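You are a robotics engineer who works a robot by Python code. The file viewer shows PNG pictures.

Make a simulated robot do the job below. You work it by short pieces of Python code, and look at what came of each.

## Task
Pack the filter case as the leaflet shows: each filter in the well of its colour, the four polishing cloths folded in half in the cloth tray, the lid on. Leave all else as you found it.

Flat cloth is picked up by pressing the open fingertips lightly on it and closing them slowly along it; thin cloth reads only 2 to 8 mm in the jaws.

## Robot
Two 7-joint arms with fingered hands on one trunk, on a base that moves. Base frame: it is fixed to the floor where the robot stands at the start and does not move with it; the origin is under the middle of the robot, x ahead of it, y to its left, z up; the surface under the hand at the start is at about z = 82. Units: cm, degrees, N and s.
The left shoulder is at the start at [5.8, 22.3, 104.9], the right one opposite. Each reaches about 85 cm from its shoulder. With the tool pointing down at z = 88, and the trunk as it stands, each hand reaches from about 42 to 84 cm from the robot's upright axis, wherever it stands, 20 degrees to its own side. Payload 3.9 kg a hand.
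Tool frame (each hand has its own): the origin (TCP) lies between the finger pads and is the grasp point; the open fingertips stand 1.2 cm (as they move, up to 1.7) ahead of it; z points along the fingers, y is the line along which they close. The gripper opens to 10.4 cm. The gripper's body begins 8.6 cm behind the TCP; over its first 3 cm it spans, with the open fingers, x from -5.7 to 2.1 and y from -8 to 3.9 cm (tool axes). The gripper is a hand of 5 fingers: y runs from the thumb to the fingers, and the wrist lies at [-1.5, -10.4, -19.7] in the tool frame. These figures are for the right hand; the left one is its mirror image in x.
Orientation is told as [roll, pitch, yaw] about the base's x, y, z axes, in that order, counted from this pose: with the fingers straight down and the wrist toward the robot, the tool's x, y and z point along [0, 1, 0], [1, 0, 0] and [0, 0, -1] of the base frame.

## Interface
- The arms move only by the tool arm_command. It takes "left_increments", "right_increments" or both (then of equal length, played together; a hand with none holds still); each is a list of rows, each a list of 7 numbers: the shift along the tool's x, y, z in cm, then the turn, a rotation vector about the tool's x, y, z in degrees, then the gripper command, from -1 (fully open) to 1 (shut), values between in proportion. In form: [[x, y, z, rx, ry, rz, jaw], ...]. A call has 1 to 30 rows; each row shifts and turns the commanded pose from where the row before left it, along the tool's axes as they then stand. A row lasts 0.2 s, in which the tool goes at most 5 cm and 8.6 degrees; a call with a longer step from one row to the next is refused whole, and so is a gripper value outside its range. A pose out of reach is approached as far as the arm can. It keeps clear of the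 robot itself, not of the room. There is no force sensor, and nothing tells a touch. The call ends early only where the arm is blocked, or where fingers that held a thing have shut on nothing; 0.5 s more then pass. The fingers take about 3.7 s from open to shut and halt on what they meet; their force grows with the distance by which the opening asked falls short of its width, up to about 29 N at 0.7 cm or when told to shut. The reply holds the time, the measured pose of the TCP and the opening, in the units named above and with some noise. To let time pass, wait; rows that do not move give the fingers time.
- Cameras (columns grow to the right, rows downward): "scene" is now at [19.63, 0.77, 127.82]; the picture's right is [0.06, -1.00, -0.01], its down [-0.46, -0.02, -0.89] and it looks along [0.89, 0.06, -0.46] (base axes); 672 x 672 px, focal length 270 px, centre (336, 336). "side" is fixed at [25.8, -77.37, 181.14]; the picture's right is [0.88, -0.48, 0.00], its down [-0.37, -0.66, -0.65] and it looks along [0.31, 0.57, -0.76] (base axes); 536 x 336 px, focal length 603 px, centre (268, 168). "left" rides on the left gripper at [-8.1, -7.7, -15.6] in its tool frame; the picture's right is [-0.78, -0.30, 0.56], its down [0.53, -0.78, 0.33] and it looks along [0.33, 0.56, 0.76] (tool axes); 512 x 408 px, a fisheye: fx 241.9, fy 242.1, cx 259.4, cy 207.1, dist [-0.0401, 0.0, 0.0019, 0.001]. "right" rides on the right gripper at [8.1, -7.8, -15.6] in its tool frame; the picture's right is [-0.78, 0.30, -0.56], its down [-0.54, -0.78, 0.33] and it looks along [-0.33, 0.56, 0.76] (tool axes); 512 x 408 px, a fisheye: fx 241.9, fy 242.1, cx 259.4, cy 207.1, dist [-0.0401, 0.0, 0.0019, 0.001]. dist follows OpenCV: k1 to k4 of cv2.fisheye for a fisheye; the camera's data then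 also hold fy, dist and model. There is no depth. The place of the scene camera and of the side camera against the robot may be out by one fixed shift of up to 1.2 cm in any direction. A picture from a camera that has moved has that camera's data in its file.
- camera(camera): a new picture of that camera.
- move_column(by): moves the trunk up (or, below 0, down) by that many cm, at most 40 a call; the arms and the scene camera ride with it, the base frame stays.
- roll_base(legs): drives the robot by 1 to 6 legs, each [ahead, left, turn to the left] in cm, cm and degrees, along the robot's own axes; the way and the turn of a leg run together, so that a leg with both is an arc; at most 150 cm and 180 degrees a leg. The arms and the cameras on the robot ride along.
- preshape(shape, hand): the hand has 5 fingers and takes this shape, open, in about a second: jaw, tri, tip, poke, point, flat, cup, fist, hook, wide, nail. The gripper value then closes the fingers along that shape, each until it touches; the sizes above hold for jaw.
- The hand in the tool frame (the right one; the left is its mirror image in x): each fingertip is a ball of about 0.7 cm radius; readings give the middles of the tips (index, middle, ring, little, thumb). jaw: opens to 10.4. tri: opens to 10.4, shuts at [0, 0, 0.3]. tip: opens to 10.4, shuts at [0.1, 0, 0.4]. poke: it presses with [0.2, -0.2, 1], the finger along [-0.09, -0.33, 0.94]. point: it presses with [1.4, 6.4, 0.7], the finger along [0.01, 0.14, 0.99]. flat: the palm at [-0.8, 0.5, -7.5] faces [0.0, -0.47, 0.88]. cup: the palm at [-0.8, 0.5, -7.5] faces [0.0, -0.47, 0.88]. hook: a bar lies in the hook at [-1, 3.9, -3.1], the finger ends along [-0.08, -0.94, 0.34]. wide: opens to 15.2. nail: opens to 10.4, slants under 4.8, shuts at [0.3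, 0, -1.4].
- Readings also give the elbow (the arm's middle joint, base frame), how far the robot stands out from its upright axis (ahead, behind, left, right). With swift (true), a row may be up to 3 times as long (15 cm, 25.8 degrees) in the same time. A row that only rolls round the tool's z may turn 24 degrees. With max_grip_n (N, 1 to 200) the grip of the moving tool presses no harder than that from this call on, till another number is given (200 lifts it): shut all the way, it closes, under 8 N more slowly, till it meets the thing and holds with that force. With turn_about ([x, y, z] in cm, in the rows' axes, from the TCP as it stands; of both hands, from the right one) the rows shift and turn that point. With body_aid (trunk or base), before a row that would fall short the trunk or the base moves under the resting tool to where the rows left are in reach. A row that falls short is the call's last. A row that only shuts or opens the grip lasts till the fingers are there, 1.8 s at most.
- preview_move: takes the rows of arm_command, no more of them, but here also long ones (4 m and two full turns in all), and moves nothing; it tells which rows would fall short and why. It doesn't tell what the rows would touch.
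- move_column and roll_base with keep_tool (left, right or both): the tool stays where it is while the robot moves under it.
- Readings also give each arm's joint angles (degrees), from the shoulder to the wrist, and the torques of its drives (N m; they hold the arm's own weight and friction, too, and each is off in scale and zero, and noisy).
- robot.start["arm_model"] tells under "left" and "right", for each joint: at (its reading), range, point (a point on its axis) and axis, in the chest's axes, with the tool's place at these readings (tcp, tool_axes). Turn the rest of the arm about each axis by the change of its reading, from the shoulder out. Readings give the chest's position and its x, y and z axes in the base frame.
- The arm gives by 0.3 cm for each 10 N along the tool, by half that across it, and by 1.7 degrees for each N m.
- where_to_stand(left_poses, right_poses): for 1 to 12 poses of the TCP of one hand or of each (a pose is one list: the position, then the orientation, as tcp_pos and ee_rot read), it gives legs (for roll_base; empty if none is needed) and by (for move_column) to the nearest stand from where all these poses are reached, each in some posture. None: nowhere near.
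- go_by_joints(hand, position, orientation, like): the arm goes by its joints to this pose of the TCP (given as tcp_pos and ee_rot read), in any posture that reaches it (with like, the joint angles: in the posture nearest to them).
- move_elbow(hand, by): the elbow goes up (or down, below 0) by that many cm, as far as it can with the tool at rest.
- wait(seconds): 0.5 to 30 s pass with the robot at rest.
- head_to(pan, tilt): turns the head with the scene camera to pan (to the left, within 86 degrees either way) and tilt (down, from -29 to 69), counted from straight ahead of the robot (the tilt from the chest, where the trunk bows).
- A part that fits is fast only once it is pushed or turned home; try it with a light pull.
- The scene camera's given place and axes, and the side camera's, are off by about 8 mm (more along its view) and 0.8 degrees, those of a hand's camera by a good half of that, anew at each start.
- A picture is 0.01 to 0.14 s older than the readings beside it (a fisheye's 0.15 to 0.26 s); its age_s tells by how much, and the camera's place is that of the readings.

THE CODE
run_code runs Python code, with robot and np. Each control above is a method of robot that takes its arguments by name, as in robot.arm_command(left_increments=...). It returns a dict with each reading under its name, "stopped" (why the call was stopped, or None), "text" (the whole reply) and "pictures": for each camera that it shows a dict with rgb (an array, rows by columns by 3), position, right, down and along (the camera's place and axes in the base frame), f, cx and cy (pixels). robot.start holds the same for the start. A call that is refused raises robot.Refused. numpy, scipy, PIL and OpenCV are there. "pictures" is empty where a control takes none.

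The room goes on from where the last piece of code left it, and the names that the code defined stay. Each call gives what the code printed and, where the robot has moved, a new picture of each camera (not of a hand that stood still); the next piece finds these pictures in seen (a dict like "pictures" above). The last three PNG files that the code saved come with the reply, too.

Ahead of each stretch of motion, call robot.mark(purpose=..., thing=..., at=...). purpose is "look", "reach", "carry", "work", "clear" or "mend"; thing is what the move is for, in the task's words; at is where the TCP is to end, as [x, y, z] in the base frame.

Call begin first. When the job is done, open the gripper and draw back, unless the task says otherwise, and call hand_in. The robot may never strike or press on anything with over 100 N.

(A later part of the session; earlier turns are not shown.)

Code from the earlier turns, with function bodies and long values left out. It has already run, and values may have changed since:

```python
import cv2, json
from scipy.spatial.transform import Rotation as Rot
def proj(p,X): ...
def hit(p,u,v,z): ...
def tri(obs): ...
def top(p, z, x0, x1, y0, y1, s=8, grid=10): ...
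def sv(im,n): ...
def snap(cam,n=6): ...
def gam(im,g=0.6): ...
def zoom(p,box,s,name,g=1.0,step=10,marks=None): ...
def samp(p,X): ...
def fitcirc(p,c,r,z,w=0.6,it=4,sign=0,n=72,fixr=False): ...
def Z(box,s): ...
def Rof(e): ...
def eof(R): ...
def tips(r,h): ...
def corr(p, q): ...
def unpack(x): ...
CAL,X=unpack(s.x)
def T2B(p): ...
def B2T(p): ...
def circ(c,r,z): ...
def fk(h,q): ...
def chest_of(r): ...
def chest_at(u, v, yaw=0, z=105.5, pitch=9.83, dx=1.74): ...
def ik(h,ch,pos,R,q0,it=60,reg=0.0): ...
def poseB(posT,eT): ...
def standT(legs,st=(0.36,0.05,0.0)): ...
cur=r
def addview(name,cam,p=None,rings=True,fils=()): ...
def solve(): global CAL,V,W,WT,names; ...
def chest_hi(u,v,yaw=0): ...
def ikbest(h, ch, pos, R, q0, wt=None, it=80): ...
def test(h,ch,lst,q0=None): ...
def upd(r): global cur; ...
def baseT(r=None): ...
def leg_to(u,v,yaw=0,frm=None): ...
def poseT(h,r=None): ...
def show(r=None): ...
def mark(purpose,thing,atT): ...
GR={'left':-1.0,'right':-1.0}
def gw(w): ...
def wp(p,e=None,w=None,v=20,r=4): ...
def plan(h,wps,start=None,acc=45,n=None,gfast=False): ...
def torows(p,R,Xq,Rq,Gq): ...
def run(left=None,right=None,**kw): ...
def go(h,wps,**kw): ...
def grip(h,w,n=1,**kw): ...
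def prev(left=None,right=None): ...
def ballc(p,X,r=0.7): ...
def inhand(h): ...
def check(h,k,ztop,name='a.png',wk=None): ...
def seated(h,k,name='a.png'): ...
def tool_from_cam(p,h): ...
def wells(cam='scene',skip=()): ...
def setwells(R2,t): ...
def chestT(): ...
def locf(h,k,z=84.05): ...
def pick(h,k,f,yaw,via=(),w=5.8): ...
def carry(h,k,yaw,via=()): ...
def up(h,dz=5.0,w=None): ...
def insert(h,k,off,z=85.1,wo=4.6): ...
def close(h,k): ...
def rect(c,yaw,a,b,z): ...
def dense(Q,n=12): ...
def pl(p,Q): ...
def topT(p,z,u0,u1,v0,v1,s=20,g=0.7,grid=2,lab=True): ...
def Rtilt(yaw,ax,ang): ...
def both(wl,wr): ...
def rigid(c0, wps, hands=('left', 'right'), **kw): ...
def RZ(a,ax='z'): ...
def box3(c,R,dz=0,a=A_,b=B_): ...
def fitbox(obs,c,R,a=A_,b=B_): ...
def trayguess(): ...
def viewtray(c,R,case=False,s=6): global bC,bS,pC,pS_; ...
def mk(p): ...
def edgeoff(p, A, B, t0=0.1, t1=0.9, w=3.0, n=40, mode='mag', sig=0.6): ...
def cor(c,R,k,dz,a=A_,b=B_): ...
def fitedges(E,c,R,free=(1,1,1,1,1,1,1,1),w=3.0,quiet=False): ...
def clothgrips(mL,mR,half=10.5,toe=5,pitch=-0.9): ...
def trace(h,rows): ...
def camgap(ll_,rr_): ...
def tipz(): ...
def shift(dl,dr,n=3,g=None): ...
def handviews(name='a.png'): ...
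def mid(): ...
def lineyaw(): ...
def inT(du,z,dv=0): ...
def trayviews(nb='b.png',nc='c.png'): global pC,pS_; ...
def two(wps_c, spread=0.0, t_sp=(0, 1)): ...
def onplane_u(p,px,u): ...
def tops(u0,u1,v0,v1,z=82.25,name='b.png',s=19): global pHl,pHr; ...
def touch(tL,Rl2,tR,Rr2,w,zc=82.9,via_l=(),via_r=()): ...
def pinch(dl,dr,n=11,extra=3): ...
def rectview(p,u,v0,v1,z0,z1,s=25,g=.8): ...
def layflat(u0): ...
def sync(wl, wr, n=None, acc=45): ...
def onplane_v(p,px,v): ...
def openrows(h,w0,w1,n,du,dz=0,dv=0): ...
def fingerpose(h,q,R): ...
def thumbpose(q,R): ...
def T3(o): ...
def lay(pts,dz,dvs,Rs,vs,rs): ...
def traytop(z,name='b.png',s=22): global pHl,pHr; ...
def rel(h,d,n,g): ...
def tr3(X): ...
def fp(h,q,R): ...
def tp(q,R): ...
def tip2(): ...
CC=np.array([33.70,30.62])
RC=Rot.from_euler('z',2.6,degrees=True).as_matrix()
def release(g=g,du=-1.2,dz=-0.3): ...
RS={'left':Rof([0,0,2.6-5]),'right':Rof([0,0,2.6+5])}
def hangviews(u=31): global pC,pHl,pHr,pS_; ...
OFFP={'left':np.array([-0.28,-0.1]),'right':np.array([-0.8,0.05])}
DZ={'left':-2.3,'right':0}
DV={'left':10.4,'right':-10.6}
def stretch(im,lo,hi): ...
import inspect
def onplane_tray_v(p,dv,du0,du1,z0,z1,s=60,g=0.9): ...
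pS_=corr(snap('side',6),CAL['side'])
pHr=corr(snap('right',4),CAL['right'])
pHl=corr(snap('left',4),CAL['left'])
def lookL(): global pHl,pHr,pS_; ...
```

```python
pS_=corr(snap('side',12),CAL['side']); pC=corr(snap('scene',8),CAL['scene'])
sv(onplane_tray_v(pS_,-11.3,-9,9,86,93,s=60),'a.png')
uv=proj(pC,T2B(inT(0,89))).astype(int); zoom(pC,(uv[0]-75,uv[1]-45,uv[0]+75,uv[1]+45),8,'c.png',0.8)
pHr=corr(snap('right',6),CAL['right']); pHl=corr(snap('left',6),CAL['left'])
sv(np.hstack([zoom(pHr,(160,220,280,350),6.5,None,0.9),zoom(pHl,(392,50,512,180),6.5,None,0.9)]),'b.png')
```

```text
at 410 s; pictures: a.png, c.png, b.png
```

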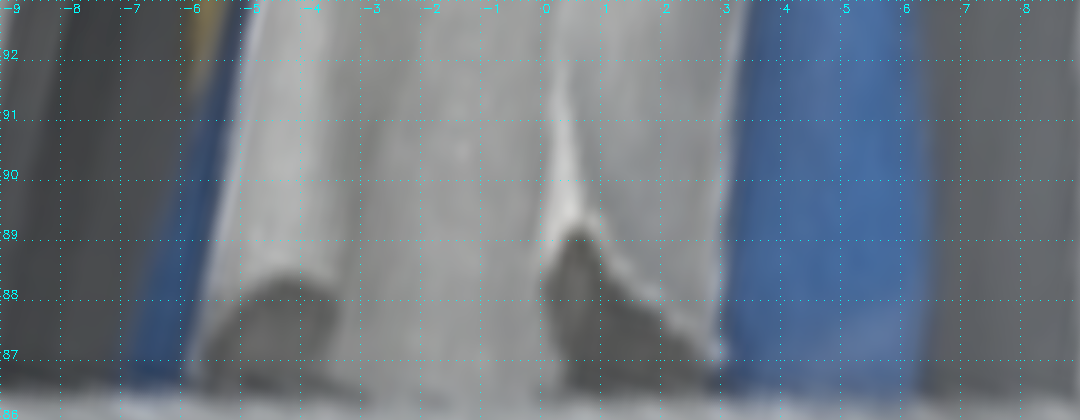

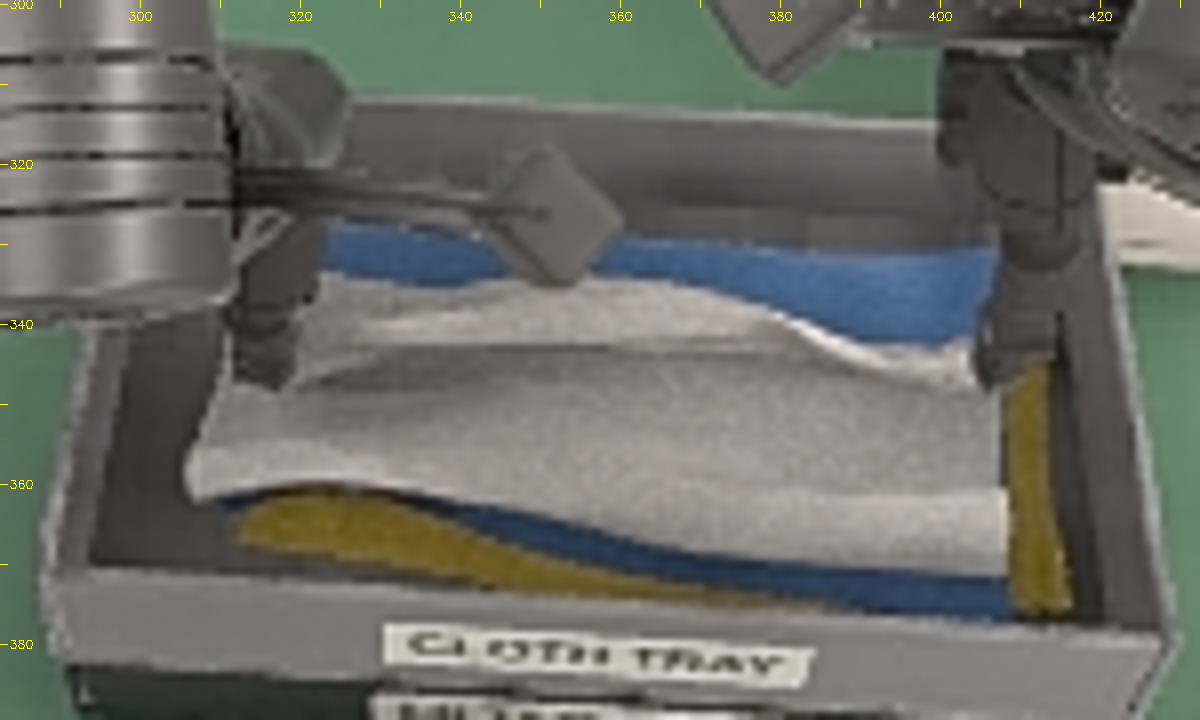

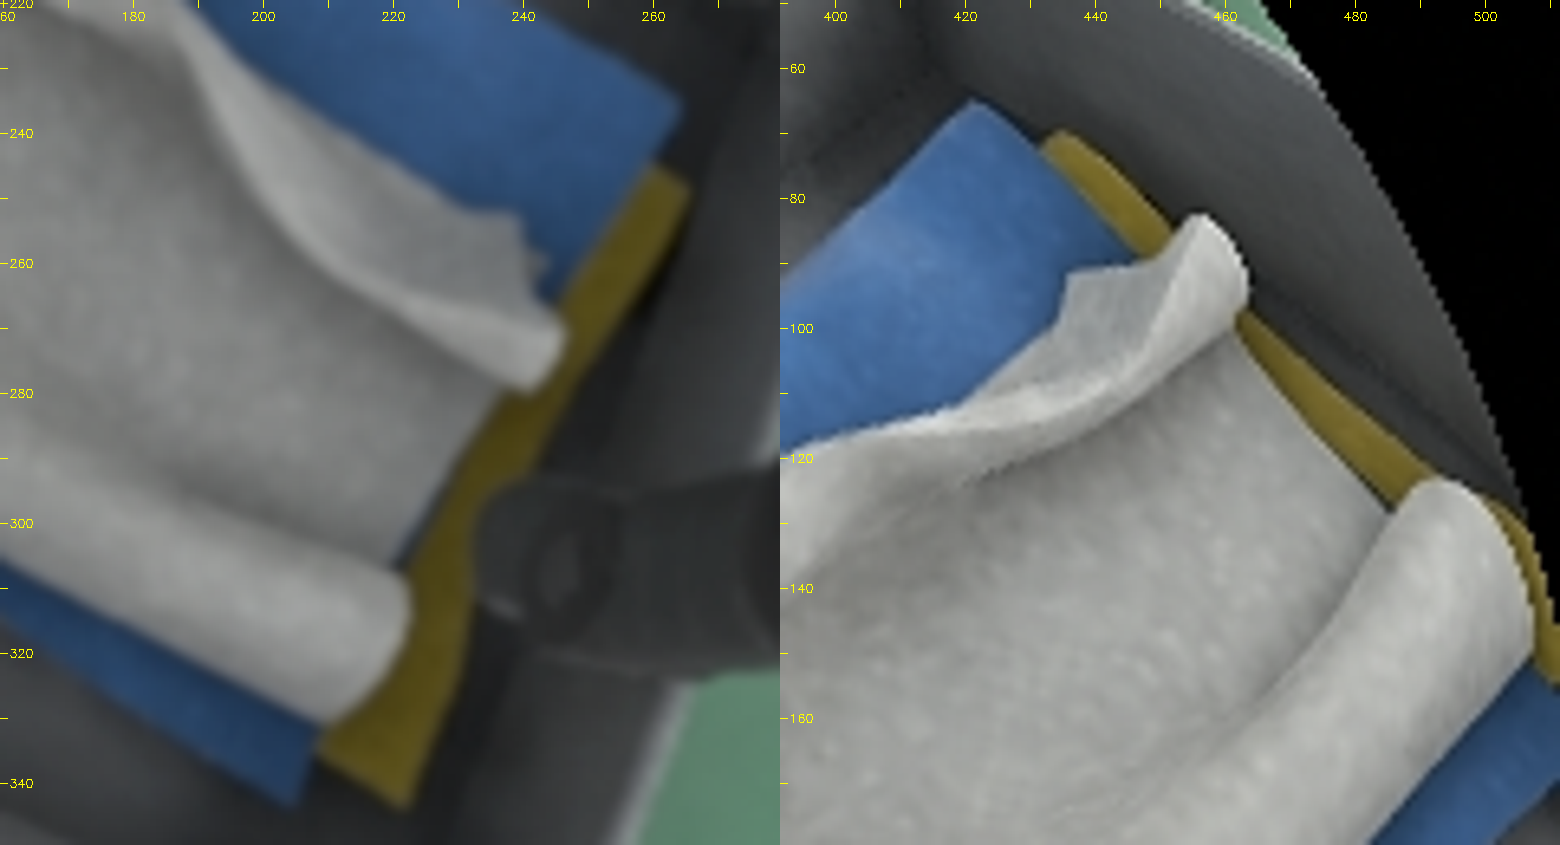

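```python
from scipy import ndimage as ndi
def stereo(pa,pb,du0=-9,du1=8,dv0=-14,dv1=14,zs=np.arange(86,91.5,0.1),s=10,win=0.55):
    us=du1-(np.arange(int((du1-du0)*s))+.5)/s; vs=dv1-(np.arange(int((dv1-dv0)*s))+.5)/s; UU,VV=np.meshgrid(us,vs,indexing='ij')
    def prep(p):
        g=np.log(p['rgb'].astype(np.float32).mean(-1)+5); return g
    ga,gb=prep(pa),prep(pb); C=[]
    for z in zs:
        Q=T2B(np.r_[CC,0]+np.stack([UU,VV,np.full_like(UU,z)],-1)@RC.T); I=[]
        for p,g_ in ((pa,ga),(pb,gb)):
            uv=proj(p,Q).astype(np.float32); x=cv2.remap(g_,uv[...,0],uv[...,1],cv2.INTER_CUBIC)
            x=ndi.gaussian_filter(x,1.0)-ndi.gaussian_filter(x,3.5); I.append(x/np.sqrt(ndi.gaussian_filter(x*x,3)+1e-5))
        a,b=I; G=lambda x: ndi.gaussian_filter(x,win*s)
        C.append(G(a*b)/np.sqrt(G(a*a)*G(b*b)+1e-9))
    C=np.array(C); k=C.argmax(0); return us,vs,zs[k],C.max(0)
pHr=corr(snap('right',16),CAL['right']); pHl=corr(snap('left',16),CAL['left'])
us,vs,Z,Cc=stereo(pHl,pHr)
np.set_printoptions(linewidth=250)
cols=[int((14-v)*10) for v in (11,10,8,6,3,0,-3,-6,-8,-9,-10,-11)]
print('      ',np.array([11,10,8,6,3,0,-3,-6,-8,-9,-10,-11]))
for du in np.arange(6,-8.1,-1):
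    r_=int((8-du)*10); print('%5.1f'%du,' '.join('%5.1f%s'%(Z[r_,c],'*' if Cc[r_,c]>.6 else ' ') for c in cols))
im=cv2.applyColorMap(np.clip((Z-86)/5*255,0,255).astype(np.uint8),cv2.COLORMAP_JET)[...,::-1].copy(); im[Cc<.5]=0
sv(cv2.resize(im,None,fx=3,fy=3,interpolation=cv2.INTER_NEAREST),'a.png')
```

```text
[ 11  10   8   6   3   0  -3  -6  -8  -9 -10 -11]
  6.0  87.0   87.1*  87.2*  87.6*  87.6*  87.6*  87.7*  87.5*  87.3*  87.2*  87.1*  87.0*
  5.0  88.3   87.2*  87.3*  87.5*  88.1*  88.2   88.2*  87.6*  87.3*  87.1*  86.9*  86.8*
  4.0  91.4   87.4   87.4*  87.4*  88.8*  89.1*  89.1*  91.4   87.2*  86.8*  86.6*  86.6*
  3.0  87.6   91.0   87.6*  87.8*  89.0*  89.4*  89.4*  88.8*  87.4   86.9*  86.9*  87.0*
  2.0  91.4   90.7   89.4   88.8   88.8*  89.7*  89.4*  88.9*  87.9   87.6   87.7   87.8*
  1.0  90.9*  90.8*  90.2*  89.7*  89.1*  89.0*  89.0*  86.3*  88.8*  88.6   88.6*  88.4*
  0.0  91.3*  91.1*  87.9*  89.9*  89.5*  86.9*  86.5*  86.3*  89.1*  89.0*  88.8*  88.8 
 -1.0  87.8   88.2*  88.2*  88.0*  88.0*  87.2*  86.7*  86.4*  86.4*  86.3*  86.4*  86.6*
 -2.0  87.9*  88.1*  88.3*  88.5*  88.4*  87.7*  87.0*  86.5*  86.4*  86.5*  86.5*  86.7*
 -3.0  88.5*  88.3*  88.6*  88.8*  88.6*  88.3*  87.9*  87.0   86.9*  87.8*  87.5*  87.0*
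 -4.0  88.3*  88.4*  88.8*  88.9*  88.7*  88.3*  88.4*  88.5*  88.6*  88.4*  88.4*  87.1*
 -5.0  88.3*  88.7*  89.2*  89.1*  88.3*  87.9*  87.8*  88.3*  88.2*  88.0*  87.7*  87.2*
 -6.0  86.8*  88.5   90.8   86.3*  86.4*  86.6*  87.7*  88.4*  87.8*  87.6*  87.5*  86.7 
 -7.0  86.8*  88.2*  91.3*  86.5*  86.5*  86.4*  86.7*  88.5*  87.2*  86.7*  86.1   86.7 
 -8.0  86.5*  87.7*  86.0   86.5*  88.4*  86.0*  86.0*  87.0*  86.0*  86.2   86.0   88.3
at 410 s; pictures: a.png
```

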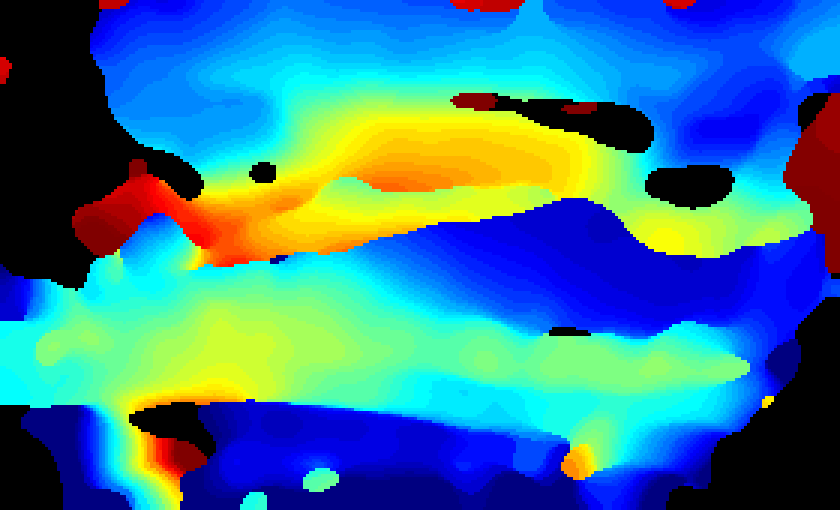

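```python
pC=corr(snap('scene',16),CAL['scene'])
sv(np.hstack([zoom(pC,(295,330,355,380),12,None,0.8),zoom(pHl,(245,255,335,330),8,None,0.8)]),'a.png')
zoom(pHr,(0,130,110,240),8,'b.png',0.8)
us,vs,Z,Cc=stereo(pHl,pHr,du0=-8,du1=1,dv0=4,dv1=14,win=0.35,zs=np.arange(86,90,0.1))
dvs=(12.5,12,11.5,11,10.5,10,9,8,7,6,5)
print('     ',' '.join('%5.1f '%v for v in dvs))
for du in np.arange(0,-7.1,-0.5):
    r_=int((1-du)*10); print('%5.1f'%du,' '.join('%5.1f%s'%(Z[r_,int((14-v)*10)],'*' if Cc[r_,int((14-v)*10)]>.7 else ' ') for v in dvs))
```

```text
12.5   12.0   11.5   11.0   10.5   10.0    9.0    8.0    7.0    6.0    5.0 
  0.0  86.8   87.1   86.3   86.9   89.0   89.4*  87.6*  87.9*  89.9*  89.7*  89.5*
 -0.5  88.1   88.8   87.2   87.6   88.0*  88.9*  87.8*  88.4*  89.5*  89.9*  86.0*
 -1.0  87.6   89.1   86.0   87.9   88.3*  88.7*  88.0*  89.1*  87.8*  88.0*  86.1*
 -1.5  87.6*  88.3   87.0   87.6   88.3*  88.5*  87.7*  88.0   88.2*  88.3*  88.0*
 -2.0  87.7*  88.1*  88.1*  88.1*  87.9*  88.0*  88.0*  88.1*  88.7   88.6*  88.5*
 -2.5  87.8*  88.1*  88.4*  88.8*  88.2*  88.1*  88.3*  88.3*  88.9   88.6   88.8*
 -3.0  88.5*  88.2*  88.6*  88.8*  88.5*  88.3*  88.5*  88.6*  88.9*  88.8   89.0*
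 -3.5  88.7*  88.8*  88.6*  88.6*  88.7*  88.3*  88.7*  88.7*  88.9*  89.1*  88.9*
 -4.0  88.7*  88.0*  88.2*  88.3*  88.4*  88.3*  88.7*  88.7*  88.9*  89.0*  88.7*
 -4.5  88.2*  87.9*  88.0*  88.2*  88.3*  88.4*  88.6*  88.8*  89.0*  89.0*  88.9*
 -5.0  88.1*  88.0*  88.2*  88.4*  88.5*  88.7*  88.9*  89.0*  89.2*  89.1*  89.0*
 -5.5  87.6   86.0*  86.3*  87.4*  88.3   89.0   89.9   89.9   86.2*  86.4*  86.3*
 -6.0  86.0*  86.0*  86.2*  87.1*  87.9*  88.7   89.9   86.0   86.1*  86.3*  86.3*
 -6.5  86.0   86.0*  86.2*  87.0*  87.7*  88.4*  89.9   89.9   86.0   86.4*  86.3*
 -7.0  86.0   86.0*  86.2*  87.0*  87.7*  88.5*  89.9*  89.9   86.0   86.6   86.8*
at 410 s; pictures: a.png, b.png
```

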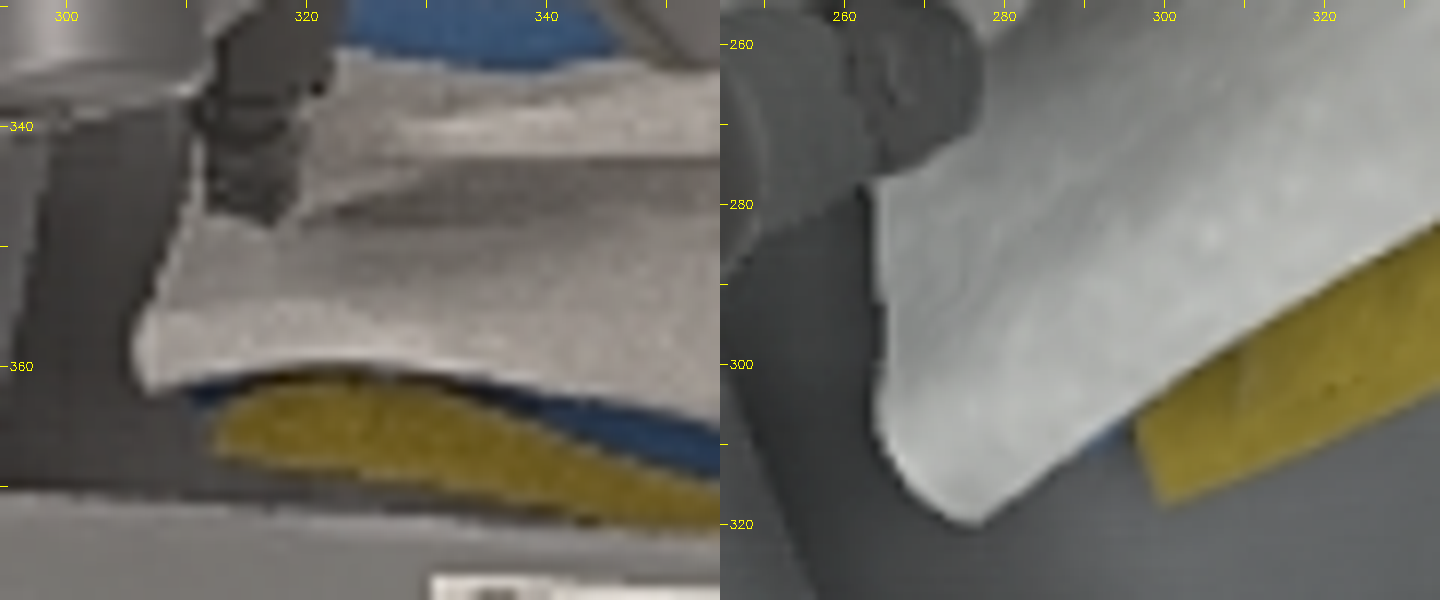

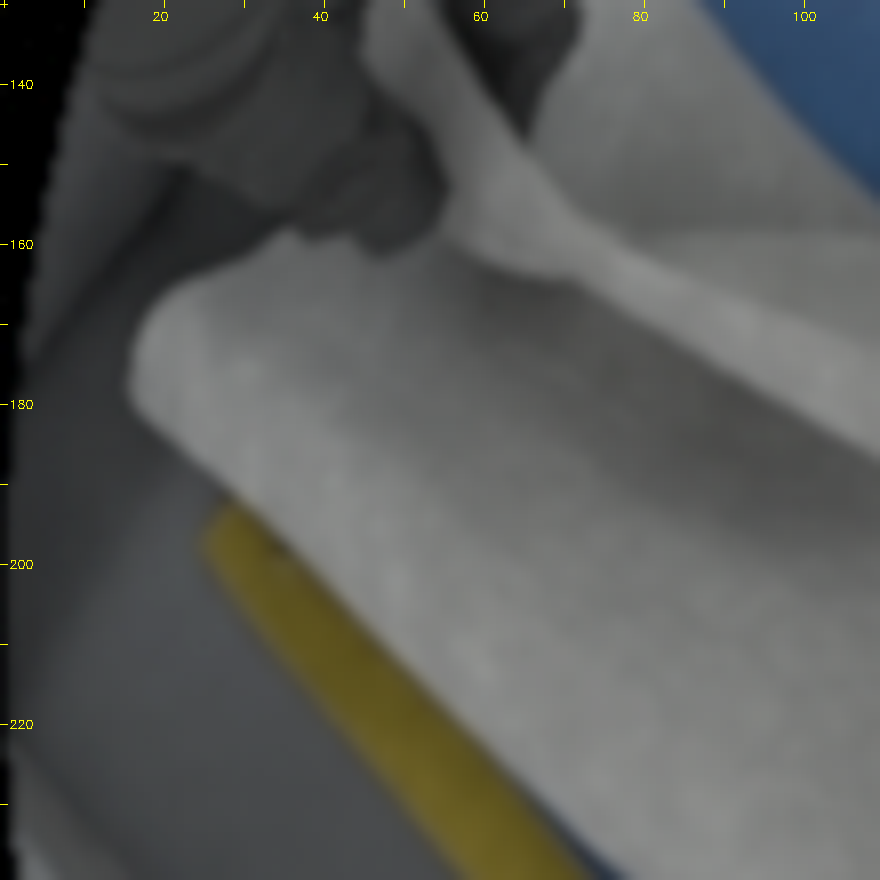

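```python
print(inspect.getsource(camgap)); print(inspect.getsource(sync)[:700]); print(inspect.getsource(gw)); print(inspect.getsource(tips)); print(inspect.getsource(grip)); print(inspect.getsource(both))
print(OFFP,DZ,DV,{h:eof(RS[h]) for h in RS}, GR)
us,vs,Z,Cc=stereo(pHl,pHr,du0=-8,du1=1,dv0=-13,dv1=-5,win=0.3,zs=np.arange(85.8,90,0.05))
dvs=(-6,-7,-8,-9,-9.5,-10,-10.5,-11)
print('     ',' '.join('%5.1f '%v for v in dvs))
for du in np.arange(0,-7.6,-0.5):
    r_=int((1-du)*10); print('%5.1f'%du,' '.join('%5.1f%s'%(Z[r_,int((-5-v)*10)],'*' if Cc[r_,int((-5-v)*10)]>.7 else ' ') for v in dvs))
```

```text
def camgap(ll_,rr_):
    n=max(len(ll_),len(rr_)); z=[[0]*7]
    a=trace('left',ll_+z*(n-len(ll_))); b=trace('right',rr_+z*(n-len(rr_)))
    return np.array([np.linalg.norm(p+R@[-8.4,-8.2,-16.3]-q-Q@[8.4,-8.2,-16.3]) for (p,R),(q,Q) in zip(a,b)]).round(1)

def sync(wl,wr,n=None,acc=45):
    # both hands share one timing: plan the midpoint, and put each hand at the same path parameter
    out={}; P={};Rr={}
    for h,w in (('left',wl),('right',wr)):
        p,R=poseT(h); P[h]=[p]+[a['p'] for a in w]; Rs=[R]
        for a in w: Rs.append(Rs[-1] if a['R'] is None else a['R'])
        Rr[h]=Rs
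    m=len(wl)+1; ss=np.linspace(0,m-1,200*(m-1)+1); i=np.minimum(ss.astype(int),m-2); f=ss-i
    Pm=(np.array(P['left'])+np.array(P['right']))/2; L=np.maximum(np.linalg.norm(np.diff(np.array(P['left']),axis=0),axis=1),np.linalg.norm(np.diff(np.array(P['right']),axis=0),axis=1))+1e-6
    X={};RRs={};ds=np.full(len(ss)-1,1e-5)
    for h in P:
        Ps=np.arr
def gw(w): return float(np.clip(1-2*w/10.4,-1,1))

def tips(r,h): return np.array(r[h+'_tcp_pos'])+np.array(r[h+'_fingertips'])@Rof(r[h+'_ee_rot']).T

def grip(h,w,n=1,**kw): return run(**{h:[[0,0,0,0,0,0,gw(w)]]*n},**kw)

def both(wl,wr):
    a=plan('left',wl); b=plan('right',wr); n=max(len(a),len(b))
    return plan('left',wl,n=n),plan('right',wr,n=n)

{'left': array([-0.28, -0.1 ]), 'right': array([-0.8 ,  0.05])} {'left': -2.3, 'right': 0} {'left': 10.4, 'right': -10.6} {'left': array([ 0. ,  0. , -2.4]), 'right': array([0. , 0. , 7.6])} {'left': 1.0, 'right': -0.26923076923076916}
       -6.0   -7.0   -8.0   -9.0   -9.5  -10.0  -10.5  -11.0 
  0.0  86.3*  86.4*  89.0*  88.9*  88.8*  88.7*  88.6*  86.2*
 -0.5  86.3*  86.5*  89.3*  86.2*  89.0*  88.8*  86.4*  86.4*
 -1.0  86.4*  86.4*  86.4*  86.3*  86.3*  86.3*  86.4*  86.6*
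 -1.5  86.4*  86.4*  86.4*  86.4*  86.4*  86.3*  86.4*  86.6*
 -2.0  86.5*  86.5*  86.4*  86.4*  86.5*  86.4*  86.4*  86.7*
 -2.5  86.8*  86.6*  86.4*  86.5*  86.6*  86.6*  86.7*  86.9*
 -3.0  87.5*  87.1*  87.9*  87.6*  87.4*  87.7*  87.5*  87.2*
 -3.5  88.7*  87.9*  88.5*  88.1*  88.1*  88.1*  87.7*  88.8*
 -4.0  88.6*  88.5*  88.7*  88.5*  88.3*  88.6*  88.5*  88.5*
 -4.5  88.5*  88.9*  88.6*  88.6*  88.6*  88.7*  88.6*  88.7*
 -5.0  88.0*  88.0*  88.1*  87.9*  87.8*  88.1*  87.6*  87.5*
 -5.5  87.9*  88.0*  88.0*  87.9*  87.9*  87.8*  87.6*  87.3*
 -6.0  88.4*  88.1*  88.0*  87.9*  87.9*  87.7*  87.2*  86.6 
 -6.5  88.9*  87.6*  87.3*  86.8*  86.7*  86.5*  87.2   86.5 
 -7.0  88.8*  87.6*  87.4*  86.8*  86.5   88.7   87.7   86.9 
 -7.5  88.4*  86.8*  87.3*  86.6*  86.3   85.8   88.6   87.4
at 410 s; pictures: none, as the robot has not moved
```

```python
RR_=Rof([0,0,7.6])@Rot.from_euler('x',0,degrees=True).as_matrix()
RR_=Rot.from_euler('z',7.6,degrees=True).as_matrix()@Rof([0,5,0]); print(eof(RR_), RR_[:,2])
g_=gw(3.0)
ll_=rel('left',[1.2,0,0.6],2,1)+rel('left',[1.0,0,0],6,g_)+rel('left',[0,0,1.0],1,g_)+rel('left',[-0.6,0.3,2.0],1,g_)+rel('left',[-1.4,0.2,1.5],1,g_)+rel('left',[-0.8,0,0.4],1,g_)
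rr_=plan('right',[wp(inT(-4.3,92.0,-9.8),RR_,w=2.9,v=6)],n=len(ll_))
print(camgap(ll_,rr_))
mark('mend','white polishing cloth: regrip at its fold',inT(-4.3,92.0,-9.8))
run(left=ll_,right=rr_); show(); tip2()
traytop(88.4,'b.png'); trayviews('a.png','c.png')
```

```text
[0.  5.  7.6] [-0.08639013 -0.0115269  -0.9961947 ]
[6.9 6.4 6.3 6.3 6.2 6.3 6.4 6.6 6.3 6.1 6.  6. ]
t 413.0 base [-14.59  31.47   0.5 ] chest z 125.0
  left [32.68 41.2  95.29] [ 0.  -0.3 -2.3] w 3.09 tip q [70.4, 37.0, -85.2, 112.9, 36.6, -79.3, 76.5] elb [ 12.  72. 116.]
  right [29.88 20.63 91.99] [-0.1  4.8  7.7] w 2.93 tip q [59.3, 39.3, -76.7, 114.3, 36.4, -79.4, 66.1] elb [ 10. -10. 112.]
   left tips [[34.83, 41.11, 94.93], [30.42, 41.31, 95.0]] tool [[0.0, 2.15, 0.37], [0.02, -2.26, 0.28]] w 3.09 tq [15.05, 0.91, 6.11, 0.5, -0.5, 0.41, 0.05]
   right tips [[31.92, 20.96, 91.42], [27.66, 20.31, 91.88]] tool [[0.06, 2.11, 0.39], [-0.02, -2.22, 0.3]] w 2.93 tq [12.44, 1.19, 6.17, 2.69, -0.54, 0.25, -0.04]
at 413 s; pictures: scene, right, left, side, b.png, a.png, c.png
```

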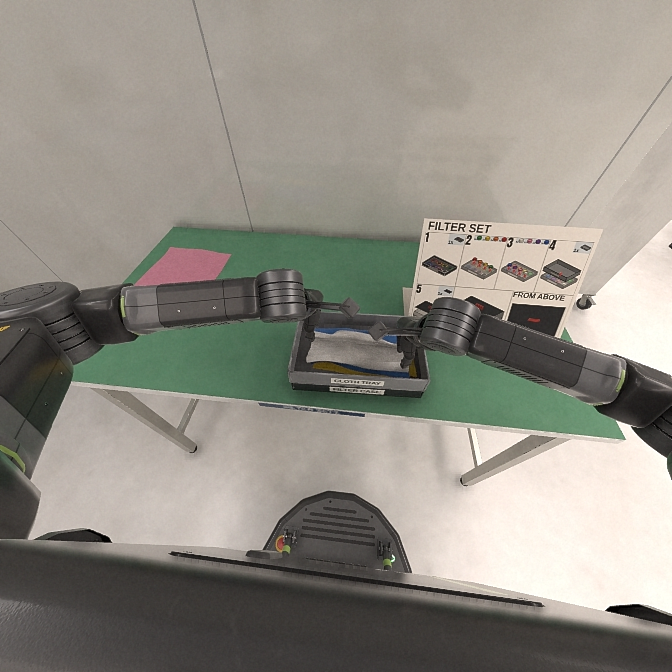

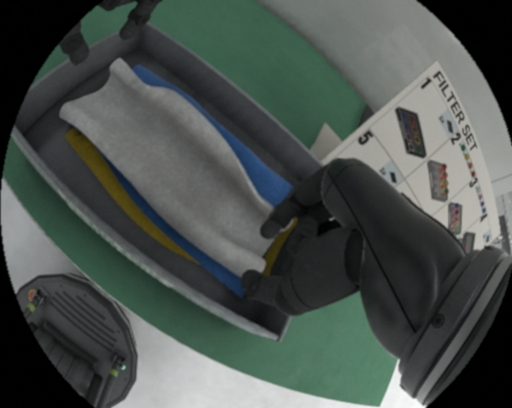

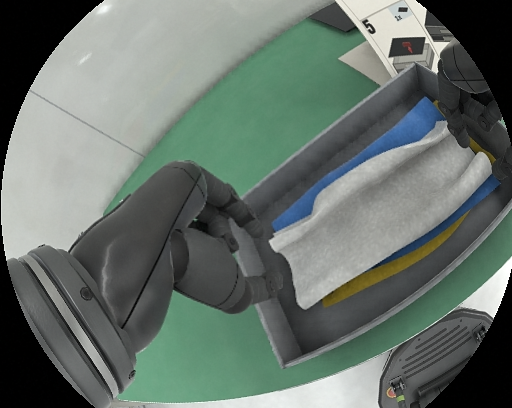

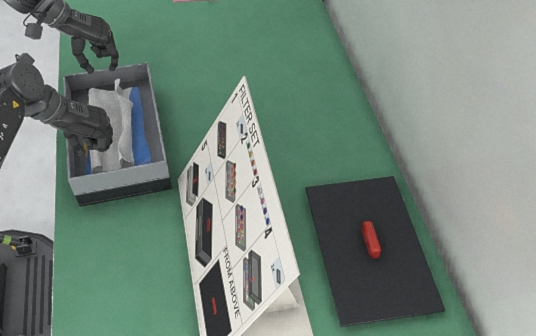

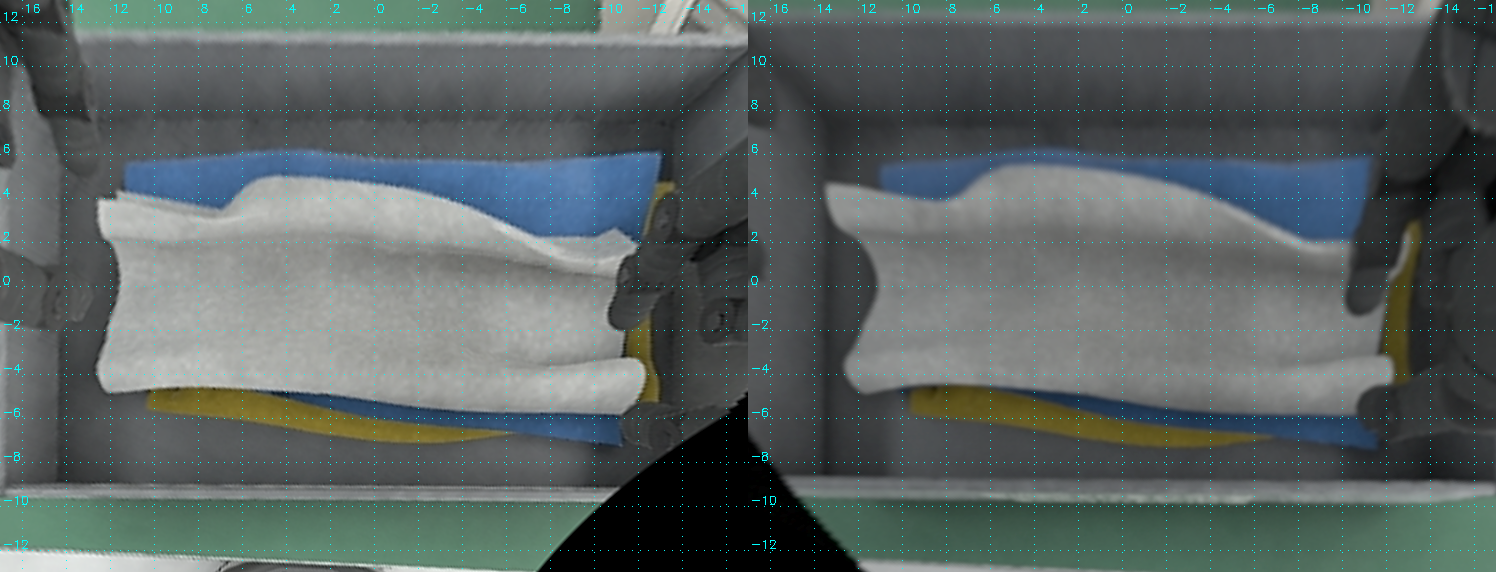

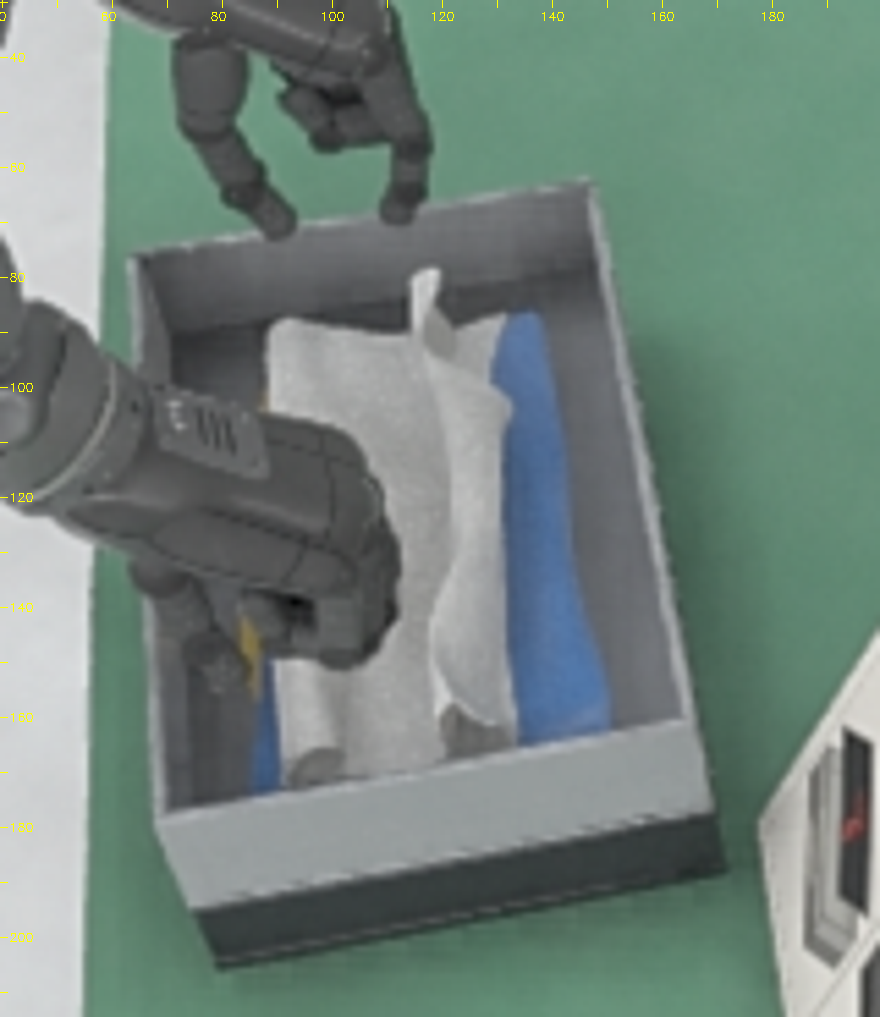

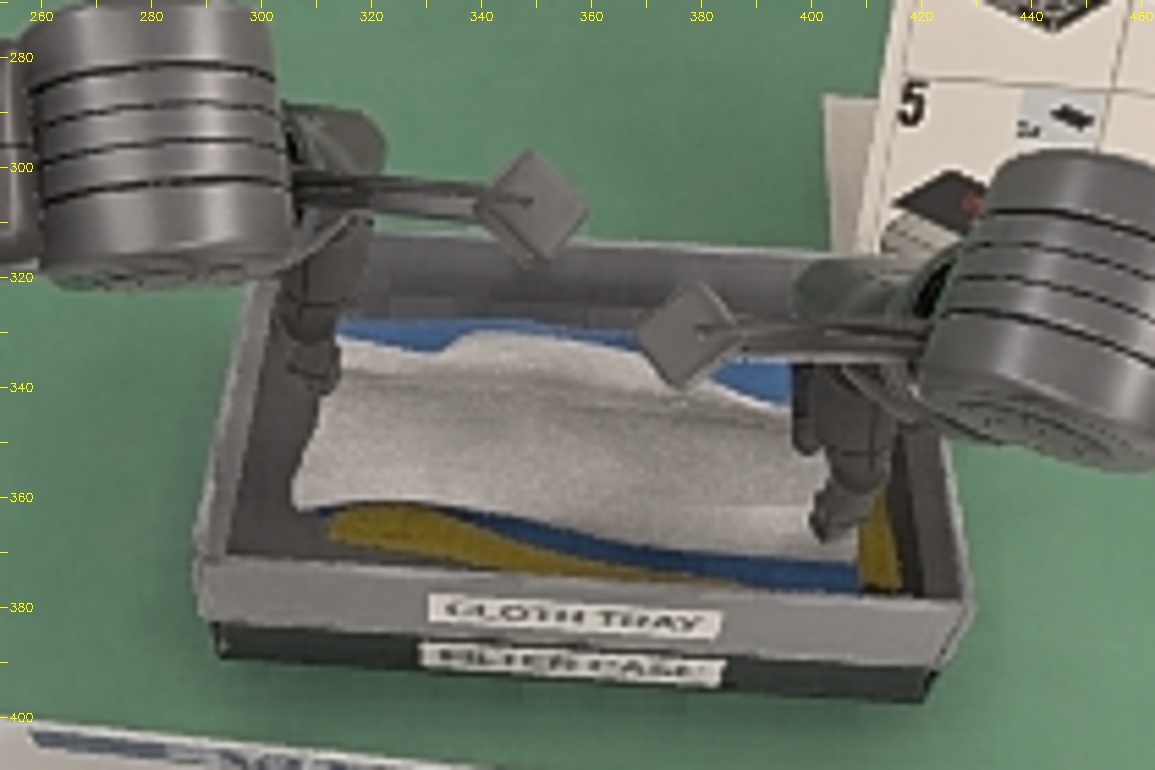

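```python
tgt=inT(-4.25,88.1,-9.8); mark('mend','white polishing cloth: regrip at its fold',tgt)
run(right=plan('right',[wp(tgt,v=5)])); tip2()
print(tr3(B2T(tips(cur,'right'))))
pHr=corr(snap('right',4),CAL['right']); pHl=corr(snap('left',4),CAL['left'])
sv(np.hstack([zoom(pHr,(190,180,330,320),5.5,None,0.7),zoom(pHl,(400,100,512,240),5.5,None,0.7)]),'b.png')
pS_=corr(snap('side',6),CAL['side']); zoom(pS_,(55,120,145,200),10,'a.png',0.7)
```

```text
left tips [[34.84, 41.09, 94.91], [30.43, 41.29, 94.98]] tool [[0.0, 2.15, 0.37], [0.02, -2.26, 0.28]] w 3.09 tq [15.18, 1.05, 5.9, 0.37, -0.56, 0.29, 0.08]
   right tips [[31.87, 20.97, 87.57], [27.61, 20.31, 88.03]] tool [[0.06, 2.11, 0.39], [-0.02, -2.22, 0.3]] w 2.93 tq [12.71, 0.76, 5.94, 3.02, -0.53, 0.28, -0.03]
[[ -2.27  -9.56  87.57]
 [ -4.21 -10.68  92.8 ]
 [ -4.35 -12.27  93.77]
 [ -4.3  -13.36  94.34]
 [ -6.55 -10.02  88.03]]
at 414 s; pictures: scene, right, side, b.png, a.png
```

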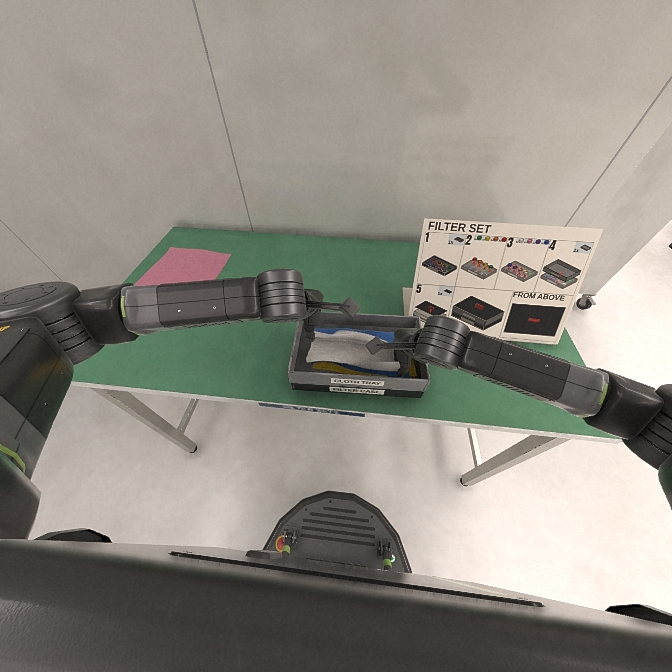

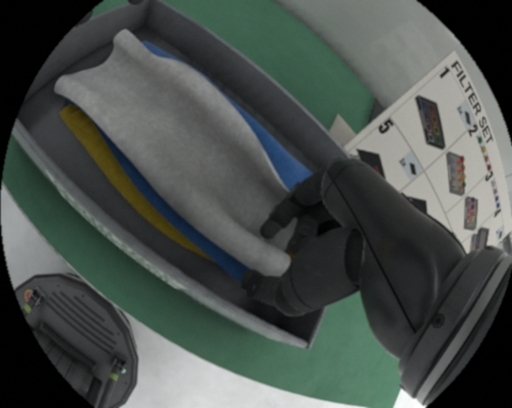

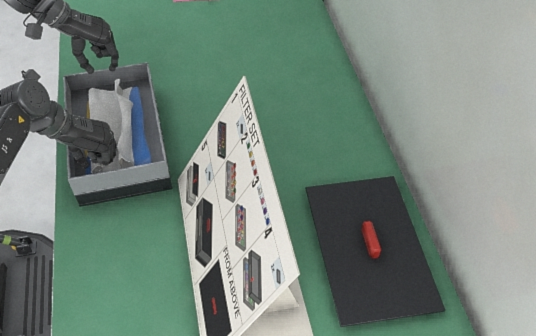

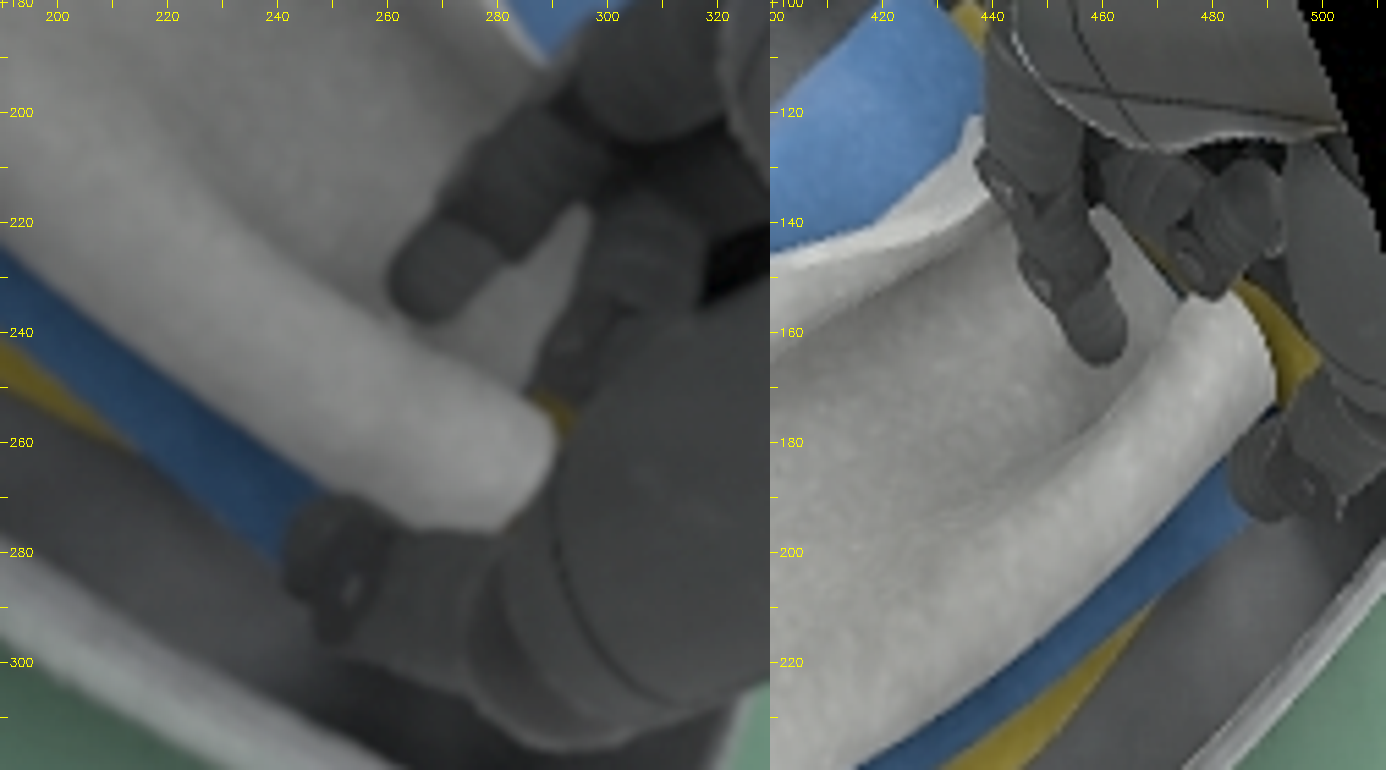

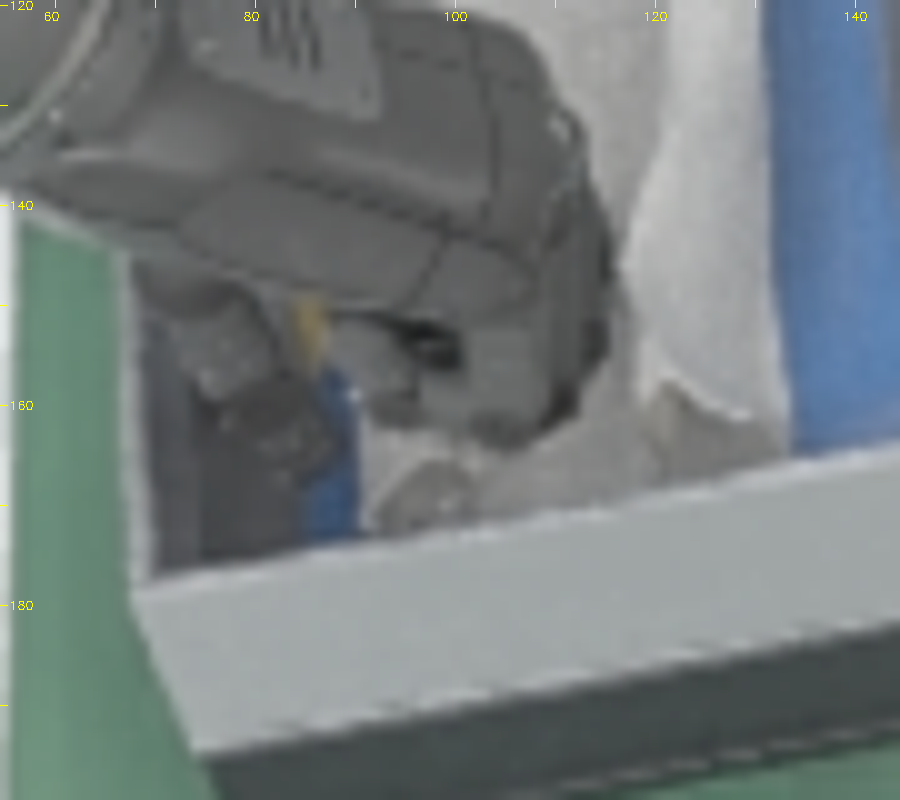

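```python
mark('mend','white polishing cloth: regrip at its fold',inT(-3.3,94,-9.8))
run(right=rel('right',[-0.2,0,-0.2],5,1)+[[0,0,0,0,0,0,1]],max_grip_n=15); tip2()
rr_=plan('right',[wp(inT(-4.0,90.5,-9.8),v=5,r=1),wp(inT(-3.3,94,-9.8),Rof([0,0,7.6]),v=7)]); print(camgap([[0]*7],rr_))
run(right=rr_); show(); tip2()
traytop(90,'b.png'); trayviews('a.png','c.png')
```

```text
left tips [[34.84, 41.09, 94.9], [30.43, 41.29, 94.97]] tool [[0.0, 2.15, 0.37], [0.02, -2.26, 0.28]] w 3.09 tq [15.04, 1.24, 6.16, 0.33, -0.57, 0.37, 0.04]
   right tips [[30.54, 20.89, 87.51], [29.16, 20.61, 87.7]] tool [[0.13, 0.89, 0.48], [0.04, -0.52, 0.4]] w 0.0 tq [11.76, 1.51, 4.83, 2.68, -0.28, 0.08, -0.09]
[8.  7.3 6.7 6.3 6.  5.9]
t 419.4 base [-14.59  31.47   0.5 ] chest z 124.91
  left [32.7  41.17 95.25] [ 0.  -0.2 -2.3] w 3.09 tip q [71.3, 37.0, -86.2, 112.9, 37.0, -78.9, 77.0] elb [ 13.  72. 116.]
  right [30.85 20.63 93.89] [-0.2  0.2  7.6] w 0.0 tip q [60.2, 40.1, -76.1, 116.6, 33.1, -79.4, 67.3] elb [ 10. -10. 112.]
   left tips [[34.85, 41.08, 94.89], [30.44, 41.28, 94.96]] tool [[0.0, 2.15, 0.37], [0.02, -2.26, 0.28]] w 3.09 tq [14.91, 1.11, 6.21, 0.34, -0.63, 0.35, 0.11]
   right tips [[31.71, 20.88, 93.41], [30.33, 20.6, 93.49]] tool [[0.13, 0.89, 0.48], [0.04, -0.52, 0.4]] w 0.0 tq [12.72, 1.23, 6.12, 2.7, -0.54, 0.2, -0.01]
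at 420 s; pictures: scene, right, side, b.png, a.png, c.png
```

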